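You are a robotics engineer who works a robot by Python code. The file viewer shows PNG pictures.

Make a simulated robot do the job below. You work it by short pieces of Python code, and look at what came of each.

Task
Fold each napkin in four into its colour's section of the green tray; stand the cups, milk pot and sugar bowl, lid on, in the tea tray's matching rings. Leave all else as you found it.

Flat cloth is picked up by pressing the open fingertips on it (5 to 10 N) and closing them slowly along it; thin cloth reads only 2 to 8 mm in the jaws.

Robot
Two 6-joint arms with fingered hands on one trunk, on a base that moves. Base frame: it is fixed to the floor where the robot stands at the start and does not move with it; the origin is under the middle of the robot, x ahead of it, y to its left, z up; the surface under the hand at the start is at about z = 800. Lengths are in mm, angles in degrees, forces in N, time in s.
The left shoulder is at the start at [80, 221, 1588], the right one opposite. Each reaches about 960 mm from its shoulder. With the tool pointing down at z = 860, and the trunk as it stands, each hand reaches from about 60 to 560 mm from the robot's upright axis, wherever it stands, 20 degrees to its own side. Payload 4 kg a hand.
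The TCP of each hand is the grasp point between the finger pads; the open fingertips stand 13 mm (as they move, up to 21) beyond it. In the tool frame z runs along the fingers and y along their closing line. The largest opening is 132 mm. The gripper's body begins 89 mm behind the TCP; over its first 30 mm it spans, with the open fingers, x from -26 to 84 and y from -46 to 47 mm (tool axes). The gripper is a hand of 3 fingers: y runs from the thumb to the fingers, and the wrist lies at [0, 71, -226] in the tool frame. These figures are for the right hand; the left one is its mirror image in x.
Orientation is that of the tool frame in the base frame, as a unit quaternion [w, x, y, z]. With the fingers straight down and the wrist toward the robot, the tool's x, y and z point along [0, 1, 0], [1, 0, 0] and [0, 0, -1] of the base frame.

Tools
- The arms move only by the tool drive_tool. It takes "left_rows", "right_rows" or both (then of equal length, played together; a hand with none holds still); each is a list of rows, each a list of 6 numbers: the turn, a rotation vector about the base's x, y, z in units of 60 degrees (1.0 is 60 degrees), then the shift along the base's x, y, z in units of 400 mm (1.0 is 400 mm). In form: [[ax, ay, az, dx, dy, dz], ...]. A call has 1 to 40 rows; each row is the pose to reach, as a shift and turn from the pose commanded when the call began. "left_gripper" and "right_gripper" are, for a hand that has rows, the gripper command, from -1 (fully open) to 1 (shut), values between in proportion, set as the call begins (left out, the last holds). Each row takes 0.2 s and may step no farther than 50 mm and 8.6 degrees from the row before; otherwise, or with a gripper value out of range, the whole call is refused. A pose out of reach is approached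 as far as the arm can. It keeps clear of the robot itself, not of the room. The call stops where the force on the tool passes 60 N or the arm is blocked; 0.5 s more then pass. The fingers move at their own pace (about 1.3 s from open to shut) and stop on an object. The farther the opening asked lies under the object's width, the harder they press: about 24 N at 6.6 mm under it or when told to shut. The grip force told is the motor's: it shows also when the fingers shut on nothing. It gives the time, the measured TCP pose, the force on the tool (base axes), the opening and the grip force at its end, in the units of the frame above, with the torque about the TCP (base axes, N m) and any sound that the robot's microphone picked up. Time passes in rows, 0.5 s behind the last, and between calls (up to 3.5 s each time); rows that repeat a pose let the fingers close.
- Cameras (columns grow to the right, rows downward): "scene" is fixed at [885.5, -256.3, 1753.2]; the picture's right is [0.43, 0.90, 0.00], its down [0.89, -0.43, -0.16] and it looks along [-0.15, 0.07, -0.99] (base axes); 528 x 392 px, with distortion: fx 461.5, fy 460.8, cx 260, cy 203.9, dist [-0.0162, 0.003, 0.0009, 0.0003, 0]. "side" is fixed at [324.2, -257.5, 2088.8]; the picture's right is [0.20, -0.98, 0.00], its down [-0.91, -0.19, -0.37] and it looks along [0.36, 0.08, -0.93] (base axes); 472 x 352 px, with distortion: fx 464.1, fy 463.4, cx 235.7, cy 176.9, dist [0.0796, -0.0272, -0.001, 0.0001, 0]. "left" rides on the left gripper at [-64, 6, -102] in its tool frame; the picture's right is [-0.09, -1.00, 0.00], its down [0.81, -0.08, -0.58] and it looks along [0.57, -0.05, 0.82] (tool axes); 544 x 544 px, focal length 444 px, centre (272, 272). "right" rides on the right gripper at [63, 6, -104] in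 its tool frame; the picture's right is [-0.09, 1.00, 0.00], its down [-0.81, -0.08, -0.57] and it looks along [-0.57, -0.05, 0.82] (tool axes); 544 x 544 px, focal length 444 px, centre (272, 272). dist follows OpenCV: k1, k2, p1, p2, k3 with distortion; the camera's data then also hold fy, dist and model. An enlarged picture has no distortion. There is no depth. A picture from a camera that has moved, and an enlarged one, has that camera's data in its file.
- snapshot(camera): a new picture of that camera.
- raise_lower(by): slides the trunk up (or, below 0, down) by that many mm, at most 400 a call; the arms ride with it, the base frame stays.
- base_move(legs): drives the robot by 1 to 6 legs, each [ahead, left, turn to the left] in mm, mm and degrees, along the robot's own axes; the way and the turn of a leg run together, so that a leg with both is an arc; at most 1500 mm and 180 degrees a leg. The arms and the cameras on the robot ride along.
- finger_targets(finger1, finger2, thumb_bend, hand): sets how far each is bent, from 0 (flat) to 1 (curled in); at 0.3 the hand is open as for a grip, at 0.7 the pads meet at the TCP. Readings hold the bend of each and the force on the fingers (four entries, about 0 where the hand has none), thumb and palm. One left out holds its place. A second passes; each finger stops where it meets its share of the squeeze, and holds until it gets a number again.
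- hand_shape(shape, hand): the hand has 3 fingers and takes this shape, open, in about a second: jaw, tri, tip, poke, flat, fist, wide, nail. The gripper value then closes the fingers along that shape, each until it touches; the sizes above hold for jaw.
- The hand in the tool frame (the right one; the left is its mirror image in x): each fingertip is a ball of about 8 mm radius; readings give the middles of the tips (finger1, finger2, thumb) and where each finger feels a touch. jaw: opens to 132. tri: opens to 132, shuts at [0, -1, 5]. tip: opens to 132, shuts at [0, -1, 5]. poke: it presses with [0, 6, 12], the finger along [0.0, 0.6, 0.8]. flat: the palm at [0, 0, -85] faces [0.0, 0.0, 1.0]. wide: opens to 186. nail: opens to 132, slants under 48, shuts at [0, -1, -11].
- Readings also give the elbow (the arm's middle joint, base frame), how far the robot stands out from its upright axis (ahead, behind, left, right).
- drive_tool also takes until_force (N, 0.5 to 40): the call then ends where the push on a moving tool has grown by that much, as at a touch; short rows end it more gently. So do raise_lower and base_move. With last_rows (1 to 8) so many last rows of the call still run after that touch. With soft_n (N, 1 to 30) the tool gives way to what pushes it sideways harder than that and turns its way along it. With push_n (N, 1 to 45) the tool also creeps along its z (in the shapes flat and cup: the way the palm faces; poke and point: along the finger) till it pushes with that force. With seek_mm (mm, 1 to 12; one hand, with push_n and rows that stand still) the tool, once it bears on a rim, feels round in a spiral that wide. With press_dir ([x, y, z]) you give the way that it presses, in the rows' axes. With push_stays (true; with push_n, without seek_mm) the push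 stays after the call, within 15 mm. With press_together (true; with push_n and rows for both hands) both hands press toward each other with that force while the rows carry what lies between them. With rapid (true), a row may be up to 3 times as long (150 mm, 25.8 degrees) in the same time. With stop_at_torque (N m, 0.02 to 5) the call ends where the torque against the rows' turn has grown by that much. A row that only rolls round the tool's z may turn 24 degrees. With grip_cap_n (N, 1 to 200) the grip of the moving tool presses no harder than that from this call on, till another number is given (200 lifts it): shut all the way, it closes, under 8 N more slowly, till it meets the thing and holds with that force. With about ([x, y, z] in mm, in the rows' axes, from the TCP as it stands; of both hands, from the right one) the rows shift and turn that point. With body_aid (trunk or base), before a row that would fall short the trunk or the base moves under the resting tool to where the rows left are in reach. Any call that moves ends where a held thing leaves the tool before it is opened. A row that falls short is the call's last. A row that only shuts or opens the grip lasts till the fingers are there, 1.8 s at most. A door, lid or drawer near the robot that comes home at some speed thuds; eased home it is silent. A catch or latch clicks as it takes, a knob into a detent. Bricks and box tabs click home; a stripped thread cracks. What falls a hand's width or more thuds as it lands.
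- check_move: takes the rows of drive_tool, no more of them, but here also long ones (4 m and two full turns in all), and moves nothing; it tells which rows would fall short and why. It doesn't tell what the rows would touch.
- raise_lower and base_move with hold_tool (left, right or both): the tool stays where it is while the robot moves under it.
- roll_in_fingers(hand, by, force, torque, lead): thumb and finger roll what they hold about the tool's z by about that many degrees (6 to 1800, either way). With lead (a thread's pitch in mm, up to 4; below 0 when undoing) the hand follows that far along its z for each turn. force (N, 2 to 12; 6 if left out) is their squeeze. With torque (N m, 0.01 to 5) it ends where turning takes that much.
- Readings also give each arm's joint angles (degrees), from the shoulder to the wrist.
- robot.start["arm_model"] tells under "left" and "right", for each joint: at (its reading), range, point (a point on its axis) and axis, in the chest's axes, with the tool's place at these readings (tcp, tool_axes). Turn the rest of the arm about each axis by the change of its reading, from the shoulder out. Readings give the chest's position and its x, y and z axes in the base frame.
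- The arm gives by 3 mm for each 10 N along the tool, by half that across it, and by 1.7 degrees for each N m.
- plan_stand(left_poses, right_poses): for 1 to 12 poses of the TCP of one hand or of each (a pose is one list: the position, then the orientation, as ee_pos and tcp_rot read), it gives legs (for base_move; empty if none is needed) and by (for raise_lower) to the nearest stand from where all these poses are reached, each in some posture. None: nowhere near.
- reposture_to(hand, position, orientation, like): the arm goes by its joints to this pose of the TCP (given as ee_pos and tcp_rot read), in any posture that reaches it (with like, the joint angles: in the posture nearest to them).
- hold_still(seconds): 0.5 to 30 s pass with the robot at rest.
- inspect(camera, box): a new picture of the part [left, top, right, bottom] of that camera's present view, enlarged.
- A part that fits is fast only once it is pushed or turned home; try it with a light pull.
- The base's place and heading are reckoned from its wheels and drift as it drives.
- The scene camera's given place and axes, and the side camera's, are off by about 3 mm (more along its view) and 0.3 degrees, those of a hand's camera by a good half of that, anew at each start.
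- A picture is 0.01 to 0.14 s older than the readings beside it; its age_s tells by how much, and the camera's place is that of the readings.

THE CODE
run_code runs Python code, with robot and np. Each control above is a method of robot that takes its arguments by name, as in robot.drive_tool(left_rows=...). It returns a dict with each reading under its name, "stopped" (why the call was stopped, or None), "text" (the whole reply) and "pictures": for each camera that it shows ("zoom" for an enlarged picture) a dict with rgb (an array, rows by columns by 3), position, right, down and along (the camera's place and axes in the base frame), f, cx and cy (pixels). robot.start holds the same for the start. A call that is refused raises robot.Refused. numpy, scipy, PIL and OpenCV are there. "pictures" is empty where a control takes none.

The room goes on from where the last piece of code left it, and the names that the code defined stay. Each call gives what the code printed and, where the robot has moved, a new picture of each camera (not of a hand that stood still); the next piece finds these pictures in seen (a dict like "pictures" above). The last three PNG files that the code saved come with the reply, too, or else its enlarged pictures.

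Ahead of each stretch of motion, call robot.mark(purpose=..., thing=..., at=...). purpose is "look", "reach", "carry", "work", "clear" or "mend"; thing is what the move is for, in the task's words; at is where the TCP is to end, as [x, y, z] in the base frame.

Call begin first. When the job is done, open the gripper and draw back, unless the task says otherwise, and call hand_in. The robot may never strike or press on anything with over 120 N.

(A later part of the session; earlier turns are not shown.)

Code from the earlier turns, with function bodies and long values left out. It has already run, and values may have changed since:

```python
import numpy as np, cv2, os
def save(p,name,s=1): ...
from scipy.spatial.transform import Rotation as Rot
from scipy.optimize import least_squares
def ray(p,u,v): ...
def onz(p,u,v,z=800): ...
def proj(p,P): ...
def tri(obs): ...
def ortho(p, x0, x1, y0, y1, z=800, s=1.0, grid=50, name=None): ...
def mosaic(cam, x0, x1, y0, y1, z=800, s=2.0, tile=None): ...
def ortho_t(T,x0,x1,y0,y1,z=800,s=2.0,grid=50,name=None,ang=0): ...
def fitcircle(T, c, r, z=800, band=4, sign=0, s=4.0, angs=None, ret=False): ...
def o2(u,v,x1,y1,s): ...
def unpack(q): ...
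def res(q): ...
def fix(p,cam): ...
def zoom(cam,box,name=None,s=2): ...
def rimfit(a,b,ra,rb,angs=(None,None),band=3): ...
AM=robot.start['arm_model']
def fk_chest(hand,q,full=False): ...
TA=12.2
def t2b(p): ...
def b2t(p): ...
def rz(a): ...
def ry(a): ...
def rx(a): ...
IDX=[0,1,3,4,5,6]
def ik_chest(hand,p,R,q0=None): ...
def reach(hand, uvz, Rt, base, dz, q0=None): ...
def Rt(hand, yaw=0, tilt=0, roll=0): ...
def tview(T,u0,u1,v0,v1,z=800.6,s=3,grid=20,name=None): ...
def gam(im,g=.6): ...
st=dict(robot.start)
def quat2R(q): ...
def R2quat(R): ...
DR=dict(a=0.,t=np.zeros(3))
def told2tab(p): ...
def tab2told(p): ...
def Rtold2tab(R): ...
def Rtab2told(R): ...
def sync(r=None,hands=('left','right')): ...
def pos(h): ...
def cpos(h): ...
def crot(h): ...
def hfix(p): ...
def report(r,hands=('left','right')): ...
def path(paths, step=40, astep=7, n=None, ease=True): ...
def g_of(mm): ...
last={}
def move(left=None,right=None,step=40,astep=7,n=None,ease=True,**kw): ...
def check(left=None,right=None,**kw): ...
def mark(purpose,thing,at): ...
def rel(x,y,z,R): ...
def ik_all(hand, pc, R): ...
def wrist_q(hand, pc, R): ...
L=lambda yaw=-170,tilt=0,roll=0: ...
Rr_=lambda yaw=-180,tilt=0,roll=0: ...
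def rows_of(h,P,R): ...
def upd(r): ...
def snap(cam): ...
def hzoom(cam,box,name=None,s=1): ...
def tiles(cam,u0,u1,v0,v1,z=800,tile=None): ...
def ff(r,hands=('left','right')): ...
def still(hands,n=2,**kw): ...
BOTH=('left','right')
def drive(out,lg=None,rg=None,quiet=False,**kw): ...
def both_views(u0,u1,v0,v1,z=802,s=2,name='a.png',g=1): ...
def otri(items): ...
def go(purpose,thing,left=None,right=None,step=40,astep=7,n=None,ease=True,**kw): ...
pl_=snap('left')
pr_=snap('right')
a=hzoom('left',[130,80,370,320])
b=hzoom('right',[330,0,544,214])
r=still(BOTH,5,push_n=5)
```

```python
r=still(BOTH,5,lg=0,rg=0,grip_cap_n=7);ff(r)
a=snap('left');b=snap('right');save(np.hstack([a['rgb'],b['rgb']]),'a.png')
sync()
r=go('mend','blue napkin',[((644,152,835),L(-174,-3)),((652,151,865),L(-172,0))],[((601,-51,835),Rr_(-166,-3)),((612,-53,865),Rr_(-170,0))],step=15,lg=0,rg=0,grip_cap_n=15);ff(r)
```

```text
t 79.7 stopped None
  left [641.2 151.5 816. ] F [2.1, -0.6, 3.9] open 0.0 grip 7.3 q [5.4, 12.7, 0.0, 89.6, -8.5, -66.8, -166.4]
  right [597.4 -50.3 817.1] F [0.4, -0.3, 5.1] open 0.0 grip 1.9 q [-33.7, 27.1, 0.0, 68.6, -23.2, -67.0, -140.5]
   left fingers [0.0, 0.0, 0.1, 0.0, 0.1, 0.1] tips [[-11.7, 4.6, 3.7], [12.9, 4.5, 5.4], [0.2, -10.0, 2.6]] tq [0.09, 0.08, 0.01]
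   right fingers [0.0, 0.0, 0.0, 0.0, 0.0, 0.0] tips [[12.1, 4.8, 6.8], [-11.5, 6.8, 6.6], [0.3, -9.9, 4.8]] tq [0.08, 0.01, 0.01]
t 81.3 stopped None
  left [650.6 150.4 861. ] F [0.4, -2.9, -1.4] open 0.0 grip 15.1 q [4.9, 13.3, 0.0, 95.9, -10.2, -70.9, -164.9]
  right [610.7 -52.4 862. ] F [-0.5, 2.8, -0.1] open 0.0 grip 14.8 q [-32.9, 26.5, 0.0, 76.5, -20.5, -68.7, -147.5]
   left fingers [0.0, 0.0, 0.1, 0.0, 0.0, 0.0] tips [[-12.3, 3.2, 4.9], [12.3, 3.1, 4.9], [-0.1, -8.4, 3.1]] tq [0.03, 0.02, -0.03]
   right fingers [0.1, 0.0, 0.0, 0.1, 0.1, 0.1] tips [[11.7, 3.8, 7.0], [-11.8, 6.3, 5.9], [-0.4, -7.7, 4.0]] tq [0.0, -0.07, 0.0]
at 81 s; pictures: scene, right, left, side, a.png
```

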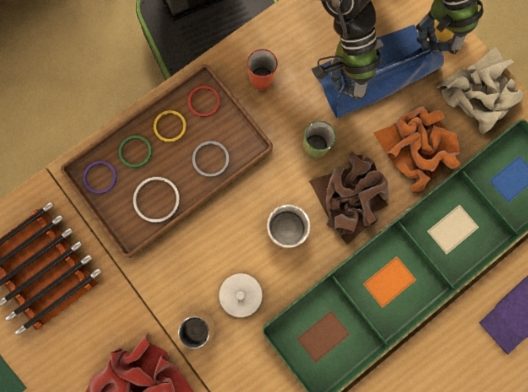

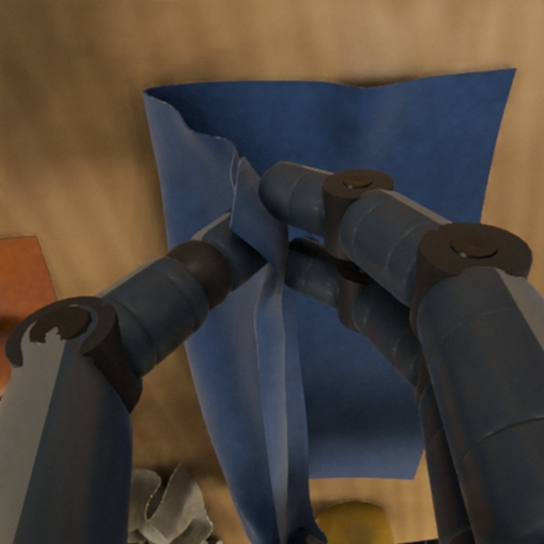

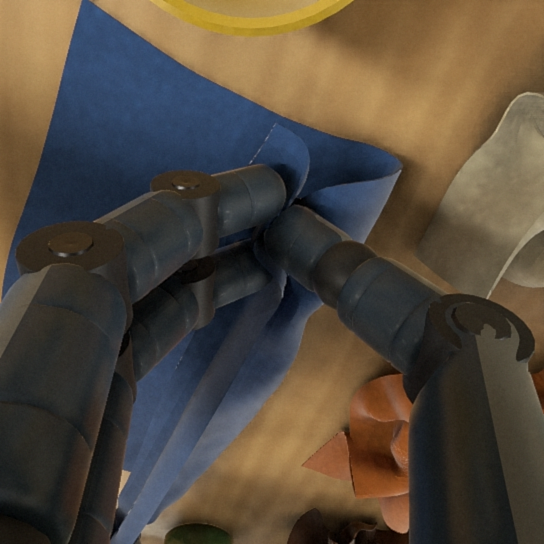

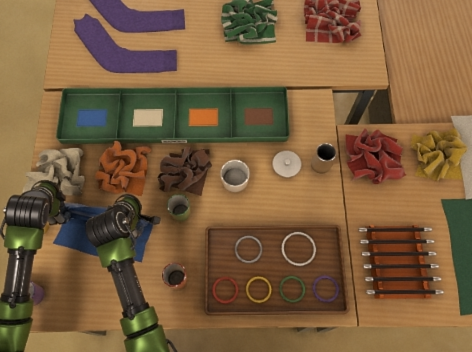

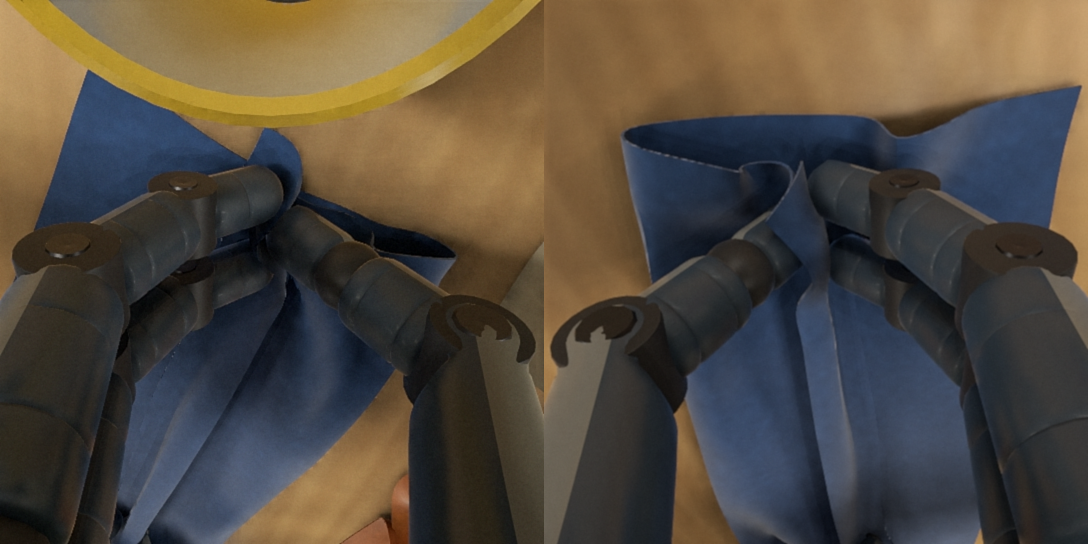

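```python
r=go('mend','blue napkin',[((668,144,950),L(-170,5)),((680,141,1055),L(-168,8))],[((655,-58,950),Rr_(-178,5)),((680,-62,1055),Rr_(-180,8))],step=30);ff(r)
_=zoom('scene',[270,0,490,160],'a.png')
```

```text
t 83.7 stopped None
  left [ 680.7  141.6 1055.7] F [0.9, -2.3, -1.7] open 0.0 grip 15.2 q [3.0, 25.5, 0.0, 111.5, -14.8, -90.5, -164.4]
  right [ 681.2  -62.5 1055.4] F [-0.8, 3.0, -0.2] open 0.0 grip 15.1 q [-29.6, 39.6, 0.0, 85.7, -13.0, -78.6, -165.8]
   left fingers [0.0, 0.0, 0.0, 0.0, 0.0, 0.1] tips [[-12.3, 3.2, 4.9], [12.3, 3.1, 4.9], [-0.1, -8.4, 3.1]] tq [0.08, -0.02, 0.0]
   right fingers [0.1, 0.0, 0.0, 0.0, 0.1, 0.0] tips [[11.9, 4.3, 5.1], [-11.6, 5.2, 5.1], [-0.4, -7.7, 4.0]] tq [-0.12, -0.07, -0.04]
at 84 s; pictures: scene, right, left, side, a.png
```

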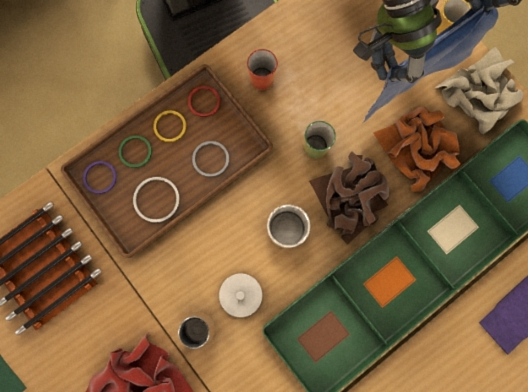

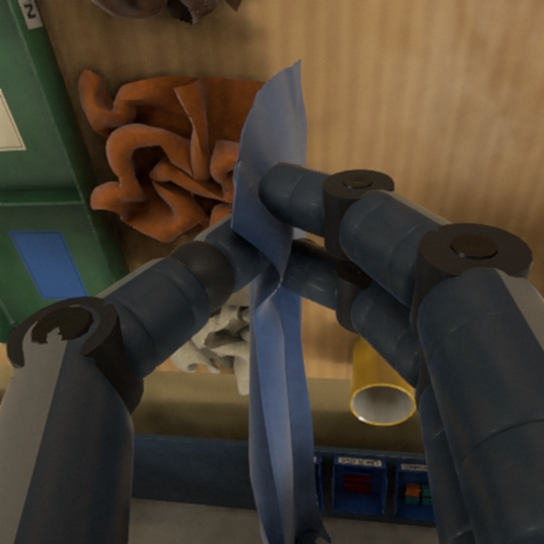

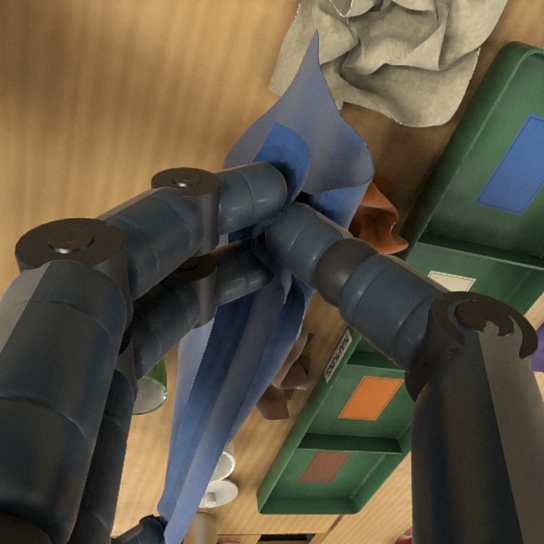

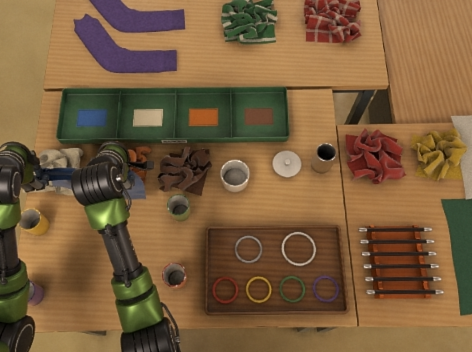

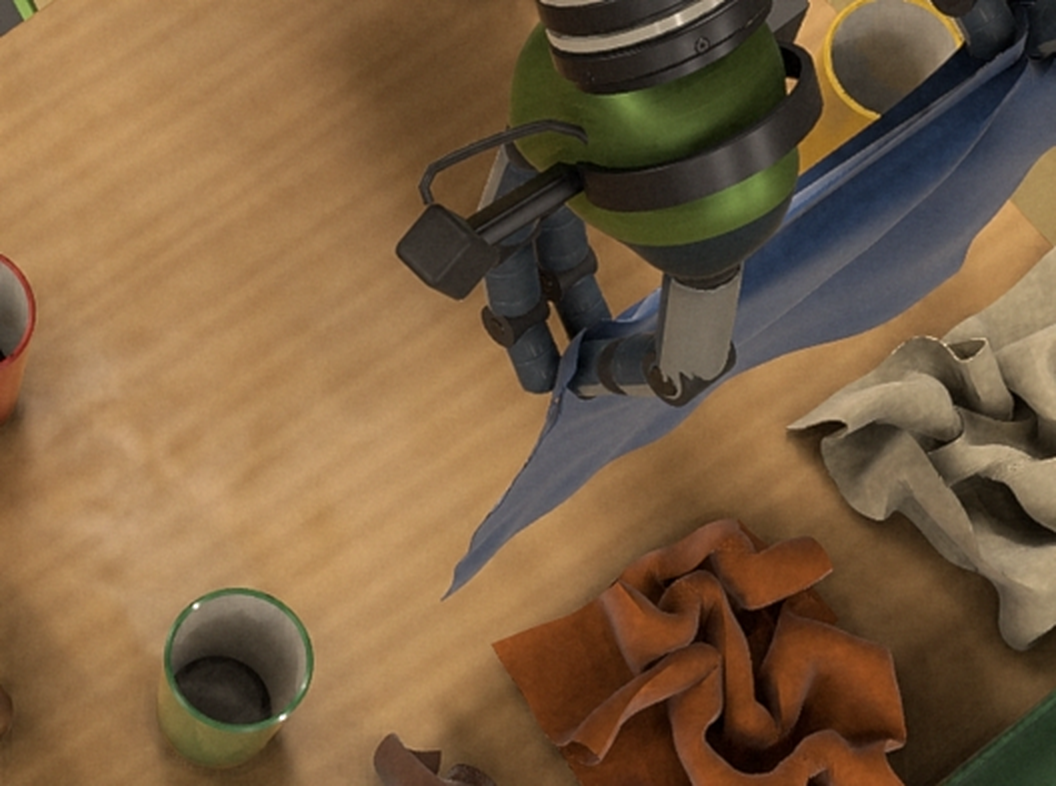

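```python
ps=zoom('scene',[270,0,490,160]);pl_=snap('left');pr_=snap('right')
X,e=tri([(pr_,300.5,59),(ps,442/2,601/2)]);print('BR',b2t(X),e)
X,e=tri([(pl_,317,30),(ps,966/2,262/2)]);print('BL',b2t(X),e)
```

```text
BR [694.39 -67.85 835.12] [1.2, 1.2]
BL [721.07 180.76 888.03] [2.1, 2.1]
at 84 s; pictures: 278_zoom.png
```

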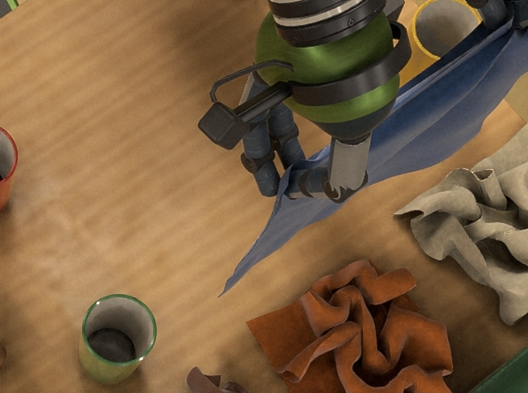

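```python
pl=[((665,141,1000),L(-172,10)),((607,141,940),L(-174,10)),((500,141,823),L(-176,8))]
pr=[((655,-58,1030),Rr_(-176,10)),((585,-57,960),Rr_(-172,10)),((465,-56,823),Rr_(-170,8))]
r=go('mend','blue napkin',pl,pr,step=25)
mark('clear','blue napkin',(500,141,860))
r=drive(path(dict(left=[(500,141,824),(503,141,860)],right=[(465,-56,824),(468,-56,860)]),n=5),lg=36,rg=36) if False else still(BOTH,1,lg=36,rg=36)
_=both_views(420,740,-130,230,g=.8)
```

```text
t 88.1 stopped None
  left [500.6 141.4 824.1] F [1.0, -1.0, -1.0] open 0.0 grip 14.7 q [-0.8, -15.5, 0.0, 118.5, -14.8, -56.7, -159.6]
  right [465.4 -56.7 823.3] F [0.1, 1.8, -0.5] open 0.0 grip 15.2 q [-41.8, 0.0, 0.0, 103.5, -30.5, -65.2, -136.7]
t 89.0 stopped None
  left [500.4 141.6 824.1] F [1.0, -1.2, -0.9] open 36.6 grip 0.1 q [-0.8, -15.5, 0.0, 118.6, -14.8, -56.7, -159.7]
  right [465.3 -57.  823.2] F [0.4, 1.1, -0.6] open 37.5 grip 0.1 q [-41.8, 0.0, 0.0, 103.5, -30.5, -65.2, -136.7]
at 89 s; pictures: scene, right, left, side, a.png
```

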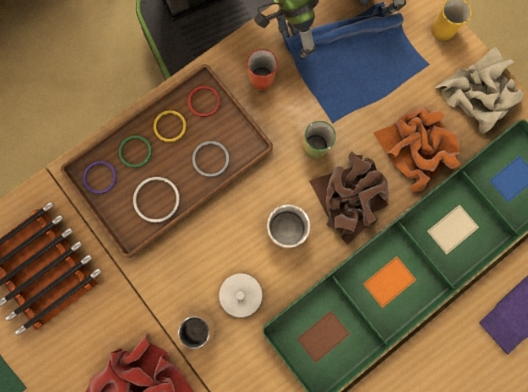

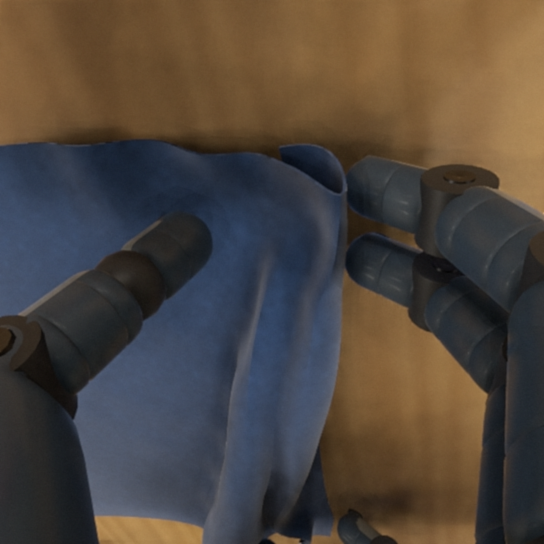

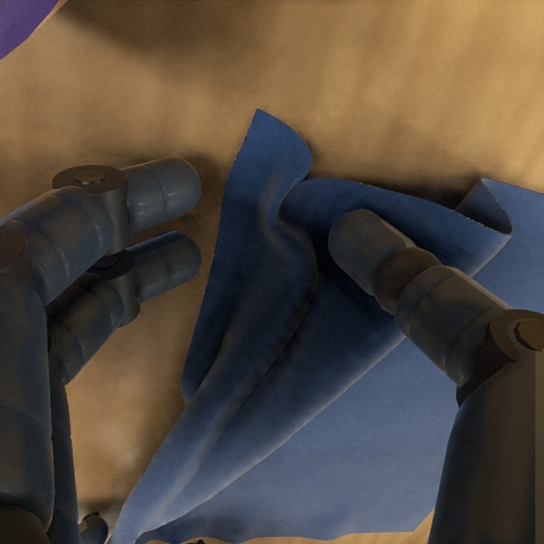

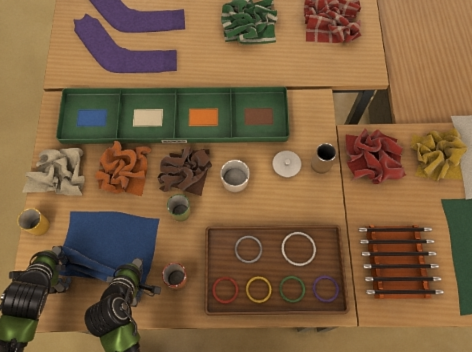

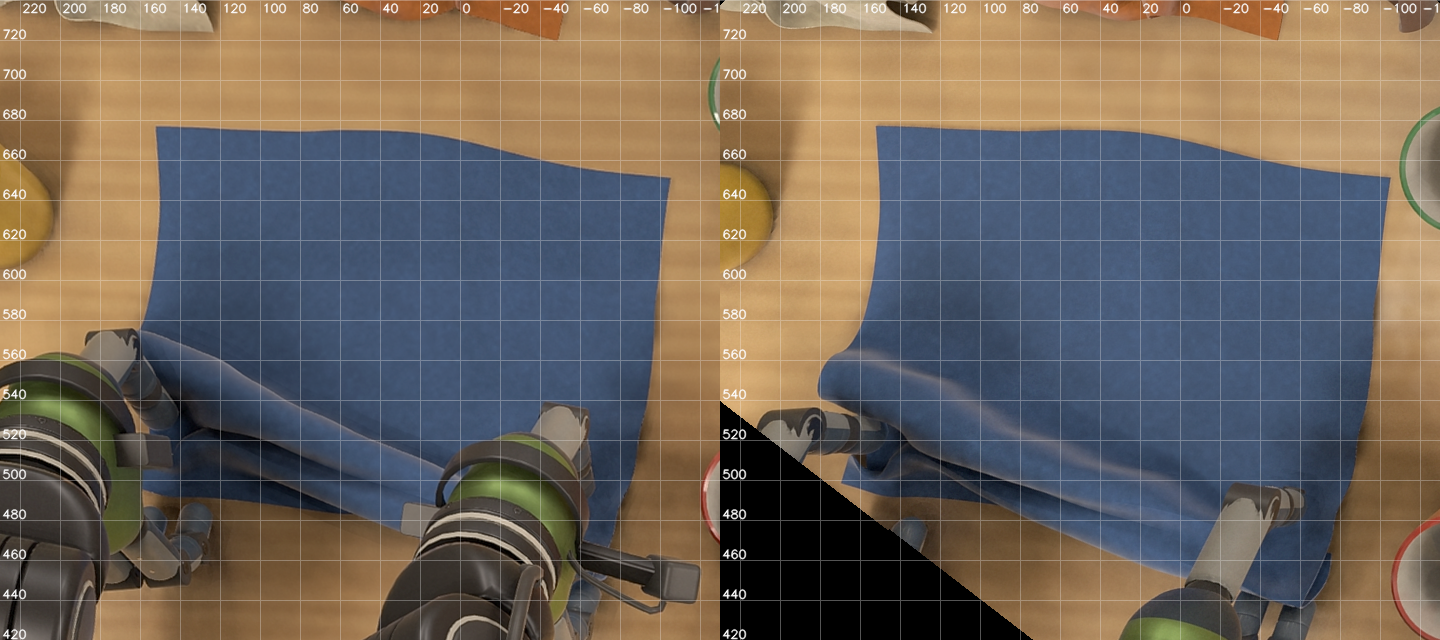

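```python
T,T2=tiles('side',480,700,100,230,tile=50),tiles('scene',480,700,100,230,tile=56)
save(gam(np.hstack([tview(t,480,690,110,220,802,4.5,10) for t in (T,T2)]),.7),'a.png')
a=hzoom('left',[400,130,544,274]);save(gam(a['rgb'],.7),'b.png',1.5)
pl_=snap('left')
for uv in ((544,192),(482,178),(500,200),(513,232),(440,207),(380,188),(310,178)):
    print(uv,[b2t(onz(pl_,*uv,z)).round(0) for z in (802,815,830)])
```

```text
(544, 192) [array([598., 156., 802.]), array([585., 161., 815.]), array([570., 167., 830.])]
(482, 178) [array([572., 158., 802.]), array([562., 163., 815.]), array([550., 169., 830.])]
(500, 200) [array([582., 151., 802.]), array([571., 157., 815.]), array([558., 163., 830.])]
(513, 232) [array([594., 139., 802.]), array([582., 146., 815.]), array([567., 154., 830.])]
(440, 207) [array([561., 147., 802.]), array([552., 153., 815.]), array([542., 160., 830.])]
(380, 188) [array([538., 151., 802.]), array([531., 157., 815.]), array([524., 163., 830.])]
(310, 178) [array([514., 152., 802.]), array([510., 158., 815.]), array([505., 164., 830.])]
at 89 s; pictures: a.png, b.png
```

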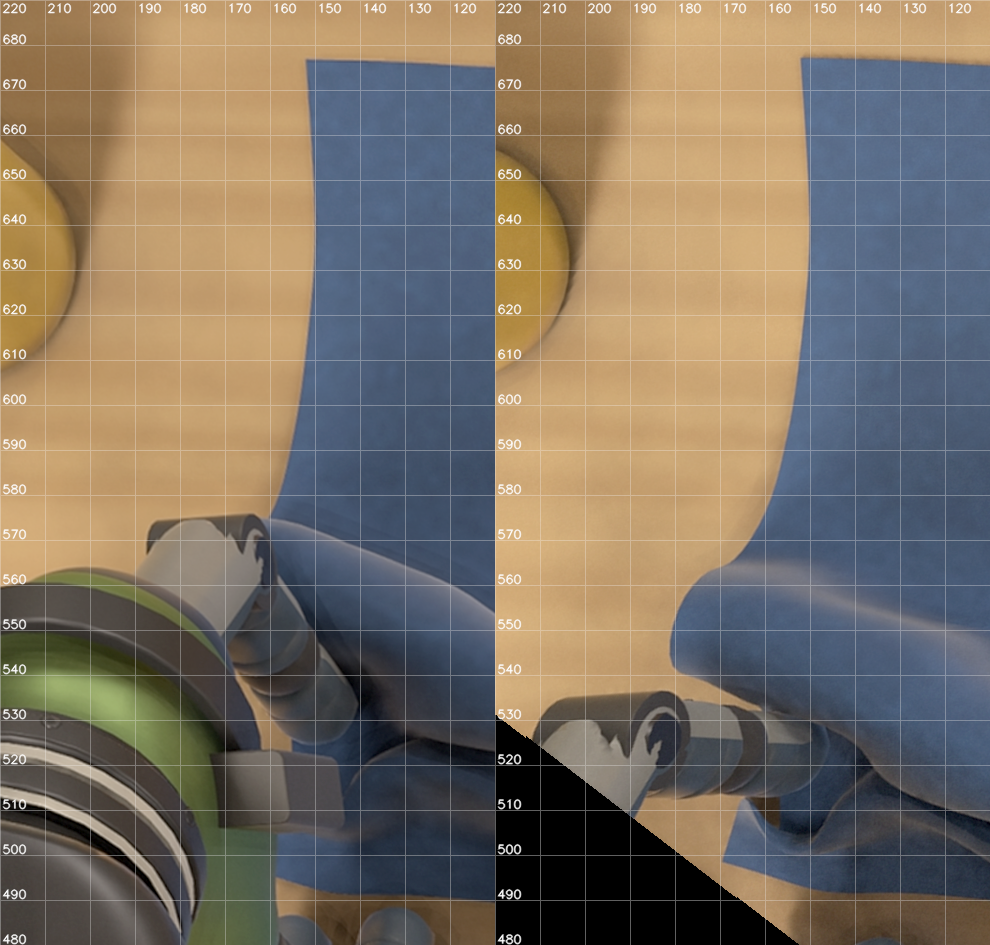

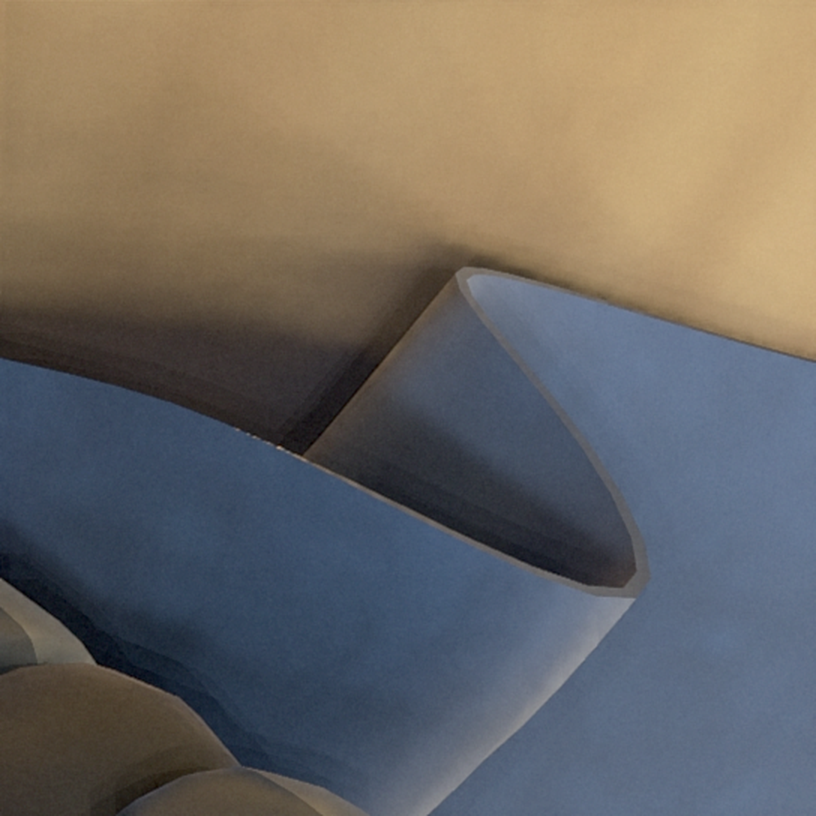

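```python
r=go('work','blue napkin',left=[((499,141,818),L(-175,-3))],step=10)
r=still(['left'],3,push_n=4)
r=move(left=[(462,143,cpos('left')[2])],n=5,push_n=4)
sync()
r=go('reach','blue napkin',[((466,143,850),L(-173,0)),((530,141,875),L(-171,0))],[((470,-57,850),Rr_(-173,4)),((515,-68,875),Rr_(-176,0))],step=25)
_=both_views(420,740,-130,230,g=.8)
```

```text
t 90.4 stopped None
  left [499.5 141.6 818.7] F [0.2, -0.2, -1.1] open 36.3 grip 0.0 q [0.6, -8.6, 0.0, 114.4, -10.9, -70.1, -163.1]
t 91.3 stopped None
  left [499.6 141.6 816.2] F [0.7, 0.7, 4.7] open 36.3 grip 0.1 q [0.6, -8.9, 0.0, 114.0, -11.1, -69.2, -163.0]
t 93.0 stopped None
  left [462.4 143.1 816.6] F [1.5, -0.6, 1.3] open 35.6 grip 0.2 q [-0.6, -14.6, 0.0, 119.2, -11.8, -69.0, -161.6]
t 94.9 stopped None
  left [528.9 141.1 873.5] F [0.3, -0.4, -1.6] open 36.0 grip 0.1 q [0.6, -3.6, 0.0, 118.3, -13.2, -77.3, -160.8]
  right [514.5 -67.6 875. ] F [-0.9, 0.0, -0.5] open 37.2 grip 0.0 q [-34.6, 11.8, 0.0, 100.2, -16.9, -75.8, -154.9]
at 95 s; pictures: scene, right, left, side, a.png
```

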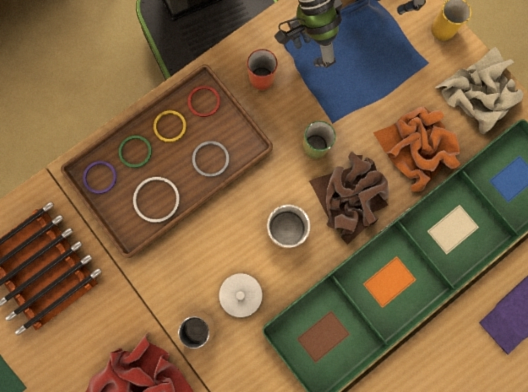

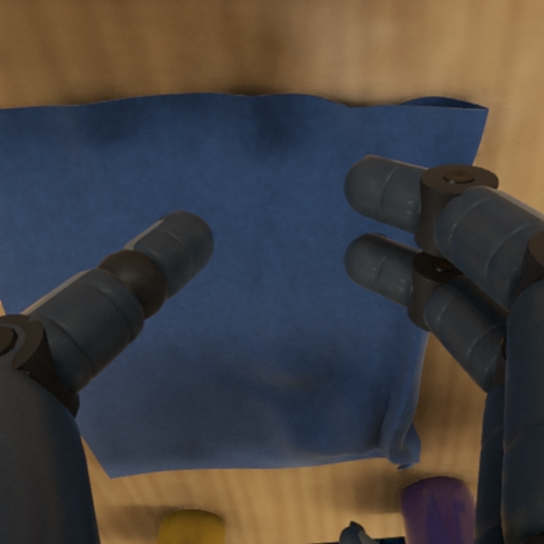

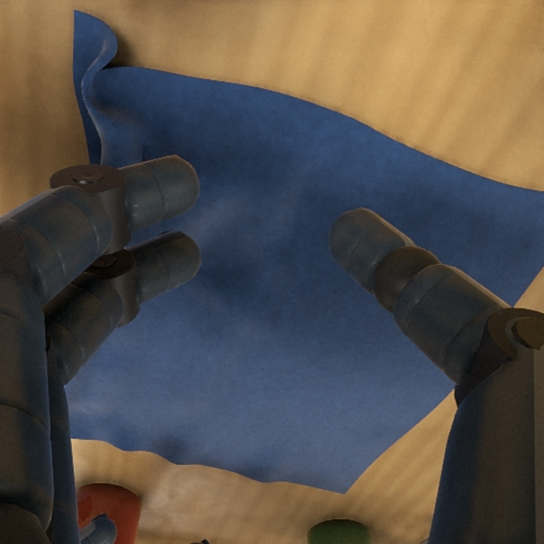

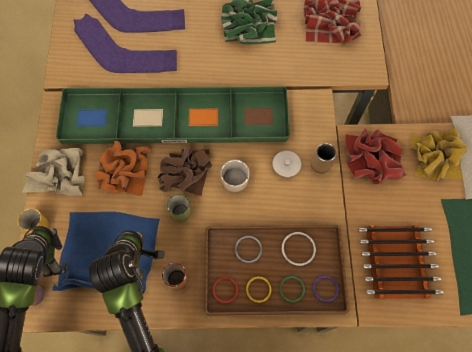

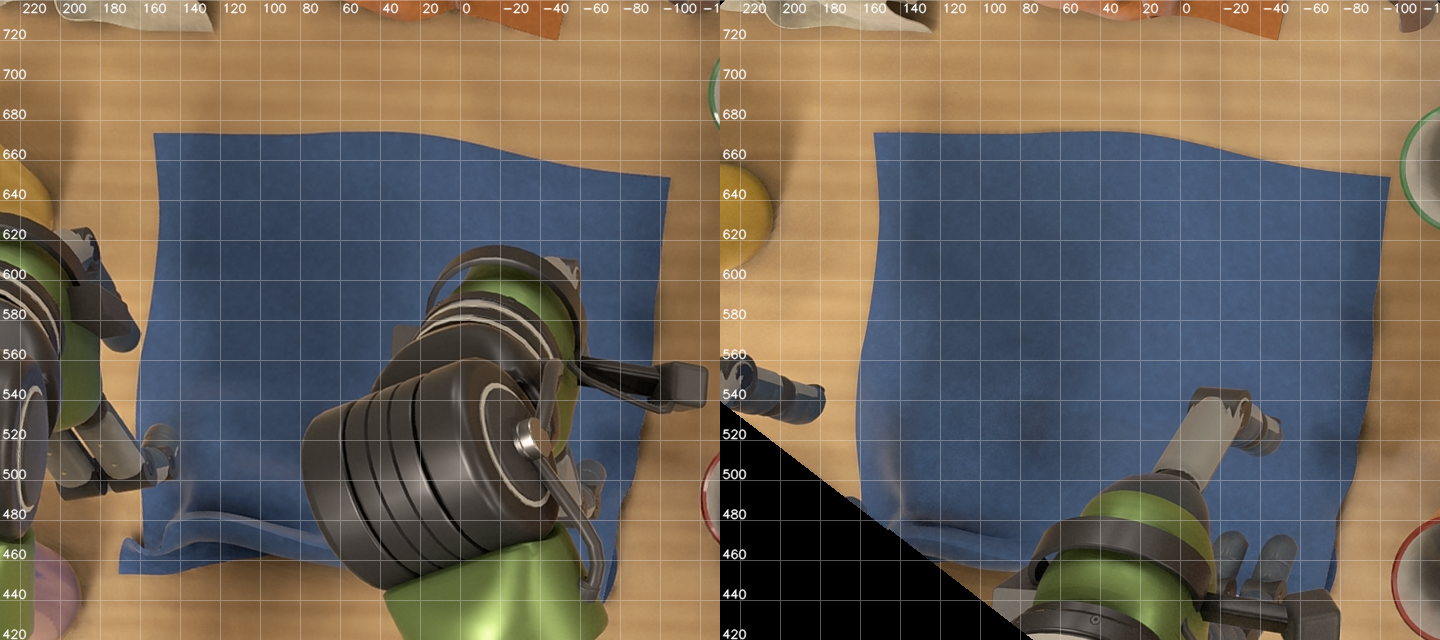

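```python
def base_now():
    x,y,h=st['robot x, y, heading']; p=told2tab([x,y,0]); return p[0],p[1],h+DR['a']-TA
def trunk_dz(): return 1587.4-st['chest position'][2]
def emu(B,dz,left=None,right=None,hd=0):
    bu,bv,bh=base_now(); Rz=rz(bh-hd); a={}
    for h,pp in(('left',left),('right',right)):
        if pp is None: continue
        P=np.array([Rz@(np.array(p,float)-[B[0],B[1],0])+[bu,bv,dz-trunk_dz()] for p,R in pp]);R=Rot.from_matrix([Rz@R for p,R in pp])
        a[h+'_rows']=rows_of(h,P,R)
    t=robot.check_move(**a)['text']
    return '\n'.join(l for l in t.split('\n') if 'fingertips' not in l)
def pair(c,z,th,w,yl,yr,tilt=0,roll=0):
    # two hands on a line turned th (ccw) with half-width w; tilt/roll about the pair's axes
    d=rz(th)@np.array([0,w,0]);c=np.array([c[0],c[1],z],float)
    Tl=rz(th)@ry(-tilt)@rx(-roll)@rz(-th);Tr=rz(th)@ry(-tilt)@rx(roll)@rz(-th)
    return (c+d,Tl@L(yl)),(c-d,Tr@Rr_(yr))
def seq(ps): return [p[0] for p in ps],[p[1] for p in ps]
for B in ((235,-65),(180,-65),(130,-65)):
  for dz in (220,170):
    ps=[pair((534,35),900,-5,107,-168,-175),pair((534,35),815,-5,107,-168,-175),pair((545,30),950,0,107,-165,-180),pair((560,15),950,30,107,-150,-195),pair((572,-10),950,60,107,-135,-203),pair((577,-35),945,88,107,-125,-205),pair((577,20),885,88,107,-120,-210),pair((577,75),820,88,107,-120,-212),pair((577,105),830,88,107,-120,-212)]
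    print(B,dz,emu(B,dz,*seq(ps)))
```

```text
(235, -65) 220 left hand would fall short: row 3, 4, 5, 6, 7, 8 (row 3: joint 3 at its end (1 is at the shoulder); short by 32.0 mm and 1.0 degrees; another posture of the arm reaches the last pose; with body_aid the robot looks for a place from which the rows are in reach)
(235, -65) 170 left hand would fall short: row 6, 7 (row 6: joint 5 at its end (1 is at the shoulder); short by 75.0 mm and 10.0 degrees; another posture of the arm reaches the last pose; with body_aid the robot looks for a place from which the rows are in reach)
(180, -65) 220 left hand would fall short: row 5, 6, 7 (row 5: joint 5 at its end (1 is at the shoulder); short by 8.0 mm and 2.0 degrees; another posture of the arm reaches the last pose; with body_aid the robot looks for a place from which the rows are in reach)
right hand would fall short: row 5, 6, 7 (row 5: joint 6 at its end (1 is at the shoulder); short by 10.0 mm and 2.0 degrees; another posture of the arm reaches the last pose; with body_aid the robot looks for a place from which the rows are in reach)
(180, -65) 170 left hand would fall short: row 6, 7 (row 6: joint 5 at its end (1 is at the shoulder); short by 48.0 mm and 6.0 degrees; another posture of the arm reaches the last pose; with body_aid the robot looks for a place from which the rows are in reach)
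right hand would fall short: row 5, 6, 7 (row 5: joint 6 at its end (1 is at the shoulder); short by 7.0 mm and 1.0 degrees; another posture of the arm reaches the last pose; with body_aid the robot looks for a place from which the rows are in reach)
(130, -65) 220 left hand would fall short: row 6, 7 (row 6: joint 5 at its end (1 is at the shoulder); short by 66.0 mm and 9.0 degrees; another posture of the arm reaches the last pose; with body_aid the robot looks for a place from which the rows are in reach)
right hand would fall short: row 5, 6, 7, 8 (row 5: joint 6 at its end (1 is at the shoulder); short by 27.0 mm and 4.0 degrees; another posture of the arm reaches the last pose; with body_aid the robot looks for a place from which the rows are in reach)
(130, -65) 170 left hand would fall short: row 6 (row 6: joint 5 at its end (1 is at the shoulder); short by 25.0 mm and 3.0 degrees; another posture of the arm reaches the last pose; with body_aid the robot looks for a place from which the rows are in reach)
right hand would fall short: row 5, 6, 7, 8 (row 5: joint 6 at its end (1 is at the shoulder); short by 22.0 mm and 4.0 degrees; another posture of the arm reaches the last pose; with body_aid the robot looks for a place from which the rows are in reach)
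at 95 s; pictures: scene, side
```

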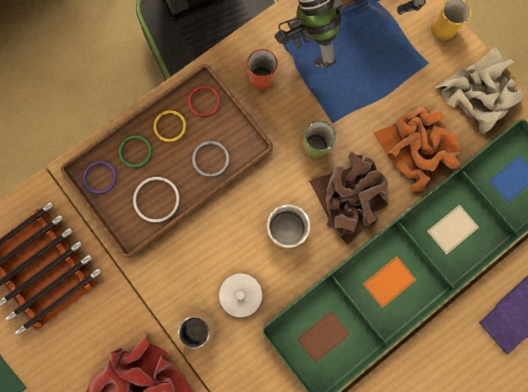

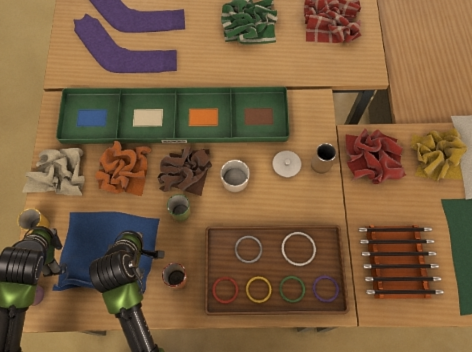

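```python
def rodr(a,t):
    K=np.array([[0,-a[2],a[1]],[a[2],0,-a[0]],[-a[1],a[0],0]]);return np.eye(3)+np.sin(t)*K+(1-np.cos(t))*K@K
ARM={}
for h in BOTH:
    m=AM[h];T=np.array(m['tool_axes']).T;U,_,Vt=np.linalg.svd(T)
    ARM[h]=dict(ax=[np.array(m['axis'][i])/np.linalg.norm(m['axis'][i]) for i in IDX],pt=[np.array(m['point'][i]) for i in IDX],at=np.array(m['at'])[IDX],lo=np.array([m['range'][i][0] for i in IDX]),hi=np.array([m['range'][i][1] for i in IDX]),tcp=np.array(m['tcp']),T=U@Vt)
def fk6(h,q):
    m=ARM[h];R=np.eye(3);t=np.zeros(3);P=[];A=[]
    for i in range(6):
        P.append(R@m['pt'][i]+t);A.append(R@m['ax'][i]);Ri=rodr(m['ax'][i],np.radians(q[i]-m['at'][i]));t=t+R@(m['pt'][i]-Ri@m['pt'][i]);R=R@Ri
    return R@m['tcp']+t,R@m['T'],np.array(P),np.array(A)
def ik6(h,p,R,q):
    q=np.array(q,float)
    for it in range(40):
        x,Q,P,A=fk6(h,q);E=R@Q.T
        w=Rot.from_matrix(E).as_rotvec();e=np.r_[p-x,200*w]
        if np.linalg.norm(e)<.05: break
        J=np.vstack([np.cross(A,x-P).T,200*A.T]);dq=np.linalg.solve(J.T@J+4*np.eye(6),J.T@e)
        q+=np.degrees(dq)*min(1,.4/max(1e-9,np.abs(dq).max()))
        q[2]=max(q[2],-3)
    return q,np.linalg.norm(e),P
def segd(a,b,c,d):
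    s=np.linspace(0,1,9)[:,None];X=a+(b-a)*s;v=d-c;t=np.clip(((X-c)@v)/max(v@v,1e-9),0,1)[:,None];return np.linalg.norm(X-(c+t*v),axis=1).min()
def caps(h,p,R,P):
    s=1 if h=='right' else -1
    return [(P[1],P[2],62),(P[2],P[4],45),(P[4],P[4],62),(P[4],p+R@[0,0,-125],52),(p+R@[0,0,-110],p+R@[0,0,-20],30),(p+R@[s*70,6,-108],p+R@[s*40,6,-135],22)]
def evalpair(B,dz,pl,pr,ql,qr,hd=0):
    o=np.array([B[0]+1,B[1],1584.4-dz]);Rz=rz(-hd);out={};C_={}
    for h,(p,R),q in(('left',pl,ql),('right',pr,qr)):
        pc=Rz@(np.array(p,float)-o);q,e,P=ik6(h,pc,Rz@R,q);m=ARM[h]
        out[h]=(q,min((q-m['lo']).min(),(m['hi']-q).min()) if e<1 else -e);C_[h]=caps(h,pc,Rz@R,P)
    cl=min(segd(a,b,c,d)-r1-r2 for a,b,r1 in C_['left'] for c,d,r2 in C_['right'])
    return out,cl
def qnow(h): return np.array(st[h+'_joint angles'])[IDX]
def evalseq(B,dz,ps,hd=0,pr_=True):
    ql,qr=qnow('left'),qnow('right');worst=[]
    for i,(a,b) in enumerate(ps):
        o,cl=evalpair(B,dz,a,b,ql,qr,hd);ql,qr=o['left'][0],o['right'][0];worst.append((o['left'][1],o['right'][1],cl))
        if pr_: print(i,ql.round(0),round(o['left'][1]),qr.round(0),round(o['right'][1]),'clear',round(cl))
    return np.array(worst)
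evalseq((200,-65),180,ps);
```

```text
0 [  -9.  -27.  135.  -14.  -71. -159.] 12 [ -51.  -13.  125.  -32.  -88. -130.] 22 clear 69
1 [  -9.  -28.  122.  -16.  -57. -155.] 17 [ -51.  -15.  113.  -33.  -75. -122.] 34 clear 69
2 [ -11.  -24.  142.  -17.  -82. -157.] 5 [ -46.  -10.  131.  -28.  -91. -142.] 16 clear 72
3 [ -27.  -26.  144.  -33.  -92. -132.] 3 [ -35.   -3.  125.  -13.  -84. -163.] 9 clear 72
4 [ -47.  -20.  140.  -44. -114. -109.] 1 [ -31.    4.  117.   -5.  -81. -173.] -1 clear 59
5 [ -58.   -9.  130.  -48. -128.  -95.] -13 [ -32.    8.  111.   -5.  -79. -174.] -2 clear 0
6 [ -51.  -19.  127.  -43. -118.  -86.] -3 [ -38.    9.   98.   -5.  -68. -172.] 0 clear -2
7 [ -42.  -27.  122.  -40. -102.  -85.] 13 [ -43.   14.   82.   -8.  -56. -167.] 5 clear 9
8 [-35. -30. 125. -40. -98. -90.] 17 [ -45.   17.   79.  -10.  -57. -164.] 8 clear 16
at 95 s; pictures: none, as the robot has not moved
```

```python
from scipy.optimize import minimize
import time
def optpair(B,dz,c,z,th,w,ql,qr,x0=None,hd=0,wt=2.,mm=7,cm=25):
    def mk(x):
        d=rz(th)@np.array([0,w,0]);cc=np.array([c[0],c[1],z],float)
        return (cc+d,ry(-x[1])@rx(-x[2])@L(x[0])),(cc-d,ry(-x[4])@rx(x[5])@Rr_(x[3]))
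    def r(x):
        o,cl=evalpair(B,dz,*mk(x),ql,qr,hd);pen=[]
        for h in BOTH:
            q=o[h][0];m=ARM[h];pen+=list(np.maximum(0,mm-np.minimum(q-m['lo'],m['hi']-q))*20)
        return np.r_[x[0]-(-180+th),wt*x[1:3],x[3]-(-180-th),wt*x[4:6],pen,max(0,cm-cl)*8]
    f=least_squares(r,x0 if x0 is not None else [-140,0,0,-195,0,0],diff_step=None,x_scale=10,max_nfev=25,jac=lambda x:np.array([(r(x+e*.5)-r(x-e*.5)) for e in np.eye(6)]).T)
    return f.x,mk(f.x),f.cost
t0=time.time()
for B,dz in (((235,-65),150),((200,-65),180),((200,-65),130),((200,-130),150),((150,-130),180)):
    for c,z in (((577,-35),940),((577,75),820)):
        x,pp,cost=optpair(B,dz,c,z,88,107,[-40,-20,135,-40,-100,-110],[-35,8,110,-8,-70,-165])
        o,cl=evalpair(B,dz,*pp,[-40,-20,135,-40,-100,-110],[-35,8,110,-8,-70,-165])
        print(B,dz,c,x.round(0),round(cost),round(o['left'][1]),round(o['right'][1]),round(cl))
print(time.time()-t0)
```

```text
(235, -65) 150 (577, -35) [-132.    5.   14. -203.    8.   -2.] 3554 7 7 37
(235, -65) 150 (577, 75) [-114.    4.    4. -216.    4.   -1.] 1730 16 7 25
(200, -65) 180 (577, -35) [-134.    6.   14. -198.    5.    1.] 3833 7 7 41
(200, -65) 180 (577, 75) [-114.    5.    5. -212.    4.    0.] 1976 17 7 24
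(200, -65) 130 (577, -35) [-130.    5.   10. -199.    3.    1.] 3349 7 7 25
(200, -65) 130 (577, 75) [-122.    4.    3. -213.    3.   -2.] 2019 26 7 25
(200, -130) 150 (577, -35) [-121.    5.   10. -205.    4.   -0.] 2687 7 7 36
(200, -130) 150 (577, 75) [-112.    3.    3. -218.    4.   -2.] 1516 27 7 25
(150, -130) 180 (577, -35) [-122.    8.    8. -201.    4.    1.] 2983 7 7 31
(150, -130) 180 (577, 75) [-109.    6.    5. -214.    3.   -1.] 1745 25 7 25
4.715994119644165
at 95 s; pictures: none, as the robot has not moved
```

```python
B=(245,-65)
def hp(h,p,yaw,tilt=0,roll=0): return (np.array(p,float),Rt(h,yaw,tilt,roll))
for dz in (100,140):
    for c,z in (((580,-35),940),((580,75),820)):
        x,pp,cost=optpair(B,dz,c,z,88,107,[-40,-20,135,-40,-100,-110],[-35,8,110,-8,-70,-165])
        o,cl=evalpair(B,dz,*pp,[-40,-20,135,-40,-100,-110],[-35,8,110,-8,-70,-165])
        print(B,dz,c,x.round(0),round(cost),round(o['left'][1]),round(o['right'][1]),round(cl))
print('fold 1, dz 130')
evalseq(B,130,[pair((534,35),815,-5,107,-170,-175),pair((550,30),945,0,107,-168,-180)])
print('fold 2')
evalseq(B,130,[pair((580,30),815,0,48,-168,-180,0,9),pair((620,30),950,0,48,-168,-180,5,9),pair((800,90),1000,0,48,-168,-180,20,9),pair((900,120),1060,0,48,-165,-180,30,9)])
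for v in (120,-55,-227,-400):
    print('tray',v);evalseq(B,280,[pair((900,v),945,0,48,-168 if v>0 else -180,-180 if v>-100 else -170,30,9),pair((1043,v),822,0,48,-168 if v>0 else -180,-180 if v>-100 else -170,32,9)])
print('corners');evalseq(B,130,[(hp('left',(750,268,815),-150),hp('right',(735,140,815),-180)),(hp('left',(680,150,1060),-165,10),hp('right',(680,-70,1060),-180,10)),(hp('left',(465,150,823),-165,0),hp('right',(465,-70,823),-180,0))]);
```

```text
(245, -65) 100 (580, -35) [-126.    4.   12. -205.    7.   -3.] 3011 7 7 25
(245, -65) 100 (580, 75) [-106.    6.    5. -219.    5.   -2.] 1487 18 7 25
(245, -65) 140 (580, -35) [-132.    4.   14. -204.    9.   -2.] 3446 7 7 37
(245, -65) 140 (580, 75) [-112.    4.    4. -217.    4.   -2.] 1649 15 7 24
fold 1, dz 130
0 [ -10.  -34.  117.  -18.  -46. -151.] 21 [ -59.  -19.  107.  -37.  -72. -110.] 40 clear 72
1 [ -12.  -34.  138.  -17.  -68. -154.] 9 [ -53.  -17.  128.  -31.  -85. -131.] 19 clear 75
fold 2
0 [ -17.  -28.  113.  -15.  -49. -141.] 31 [ -51.  -13.  102.  -29.  -59. -117.] 45 clear 28
1 [ -16.  -24.  132.  -13.  -66. -149.] 15 [ -48.   -9.  120.  -27.  -74. -130.] 27 clear 28
2 [   0.   -4.  119.   -1.  -56. -165.] 7 [ -41.   11.  100.  -33.  -60. -134.] 38 clear 28
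3 [   4.    8.  111.    1.  -51. -165.] 7 [ -38.   24.   88.  -39.  -51. -134.] 38 clear 25
tray 120
0 [   4.   10.  114.    4.  -56. -169.] 3 [ -38.   25.   91.  -36.  -55. -138.] 34 clear 28
1 [   3.   26.   68.    6.  -24. -172.] 0 [-31.  48.  29. -74. -23. -91.] 27 clear 28
tray -55
0 [ -18.   13.  111.  -12.  -54. -161.] 11 [ -20.   13.  109.  -15.  -54. -159.] 13 clear 31
1 [ -13.   29.   64.  -16.  -21. -155.] 17 [ -15.   30.   62.  -21.  -21. -150.] 22 clear 31
tray -227
0 [ -37.   24.   94.  -34.  -55. -140.] 32 [   2.   10.  114.    3.  -55. -169.] 3 clear 31
1 [ -29.   44.   37.  -65.  -23. -102.] 35 [   1.   26.   68.    5.  -24. -171.] 1 clear 31
tray -400
0 [ -49.   43.   61.  -52.  -53. -118.] 54 [  25.   15.  107.   28.  -58. -192.] -20 clear 31
1 [-41.  59.  13. -73. -19. -87.] -100 [  19.   32.   59.   43.  -27. -213.] -41 clear 31
corners
0 [  12.   -1.   91.  -15.  -52. -157.] 15 [ -51.   30.   49.  -37.  -57. -114.] 47 clear -28
1 [  -6.  -11.  141.  -14.  -82. -163.] 6 [ -41.    1.  129.  -30.  -88. -150.] 18 clear 78
2 [ -19.  -46.  122.  -30.  -46. -131.] 20 [ -71.  -23.  112.  -39.  -77. -103.] 35 clear 78
at 95 s; pictures: none, as the robot has not moved
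```

```python
pre=dict(left=snap('left'),right=snap('right'));pre_pos={h:pos(h) for h in BOTH}
mark('reach','blue napkin',pos('left'))
r=robot.base_move(legs=[[248.8,-37,12.2]],hold_tool='both');upd(r);sync();print(r['text'])
print(base_now())
```

```text
time_s: 100.5
left_ee_pos: [480.4, 252.4, 873.4]
left_tcp_rot: [0.002, 0.828, -0.561, 0.0]
left_ft_force: [0.6, 0.2, -1.6]
left_ft_torque: [0.0, 0.05, 0.01]
left_opening: 36.0
left_grip_force: 0.0
left_shape: jaw
left_bend: [0.59, 0.59, 0.59]
left_finger forces: [0.1, 0.2, 0.0, 0.0, 0.1, 0.0]
left_fingertips: [[-11.3, 25.9, 4.9], [12.1, 25.1, 5.9], [-1.0, -27.3, 3.8]]
left_joint angles: [-11.5, -38.2, 0.0, 142.7, -14.0, -67.2, -158.4]
left_elbow: [75.0, 220.0, 1050.0]
right_ee_pos: [513.5, 45.6, 875.3]
right_tcp_rot: [-0.001, 0.759, -0.651, -0.001]
right_ft_force: [0.4, 0.5, -0.5]
right_ft_torque: [-0.07, 0.05, -0.02]
right_opening: 37.2
right_grip_force: 0.0
right_shape: jaw
right_bend: [0.59, 0.59, 0.59]
right_finger forces: [0.0, 0.0, 0.1, 0.0, 0.0, 0.0]
right_fingertips: [[11.8, 26.1, 5.4], [-12.3, 26.4, 5.2], [-0.8, -26.2, 4.1]]
right_joint angles: [-61.2, -17.7, 0.0, 131.2, -35.6, -93.2, -123.5]
right_elbow: [352.0, -282.0, 1000.0]
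trunk travel left (down, up): [-621.0, 219.0]
robot x, y, heading: [246.3, -7.4, 12.7]
stands out: [350.0, 290.0, 320.0, 370.0]
chest position: [247.6, -9.0, 1368.4]
chest axes: [[0.9755, 0.2199, -0.0001], [-0.2199, 0.9755, -0.0002], [0.0001, 0.0002, 1.0]]
(np.float64(239.17373126889558), np.float64(-59.28217498467933), 0.5)
at 100 s; pictures: scene, right, left, side
```

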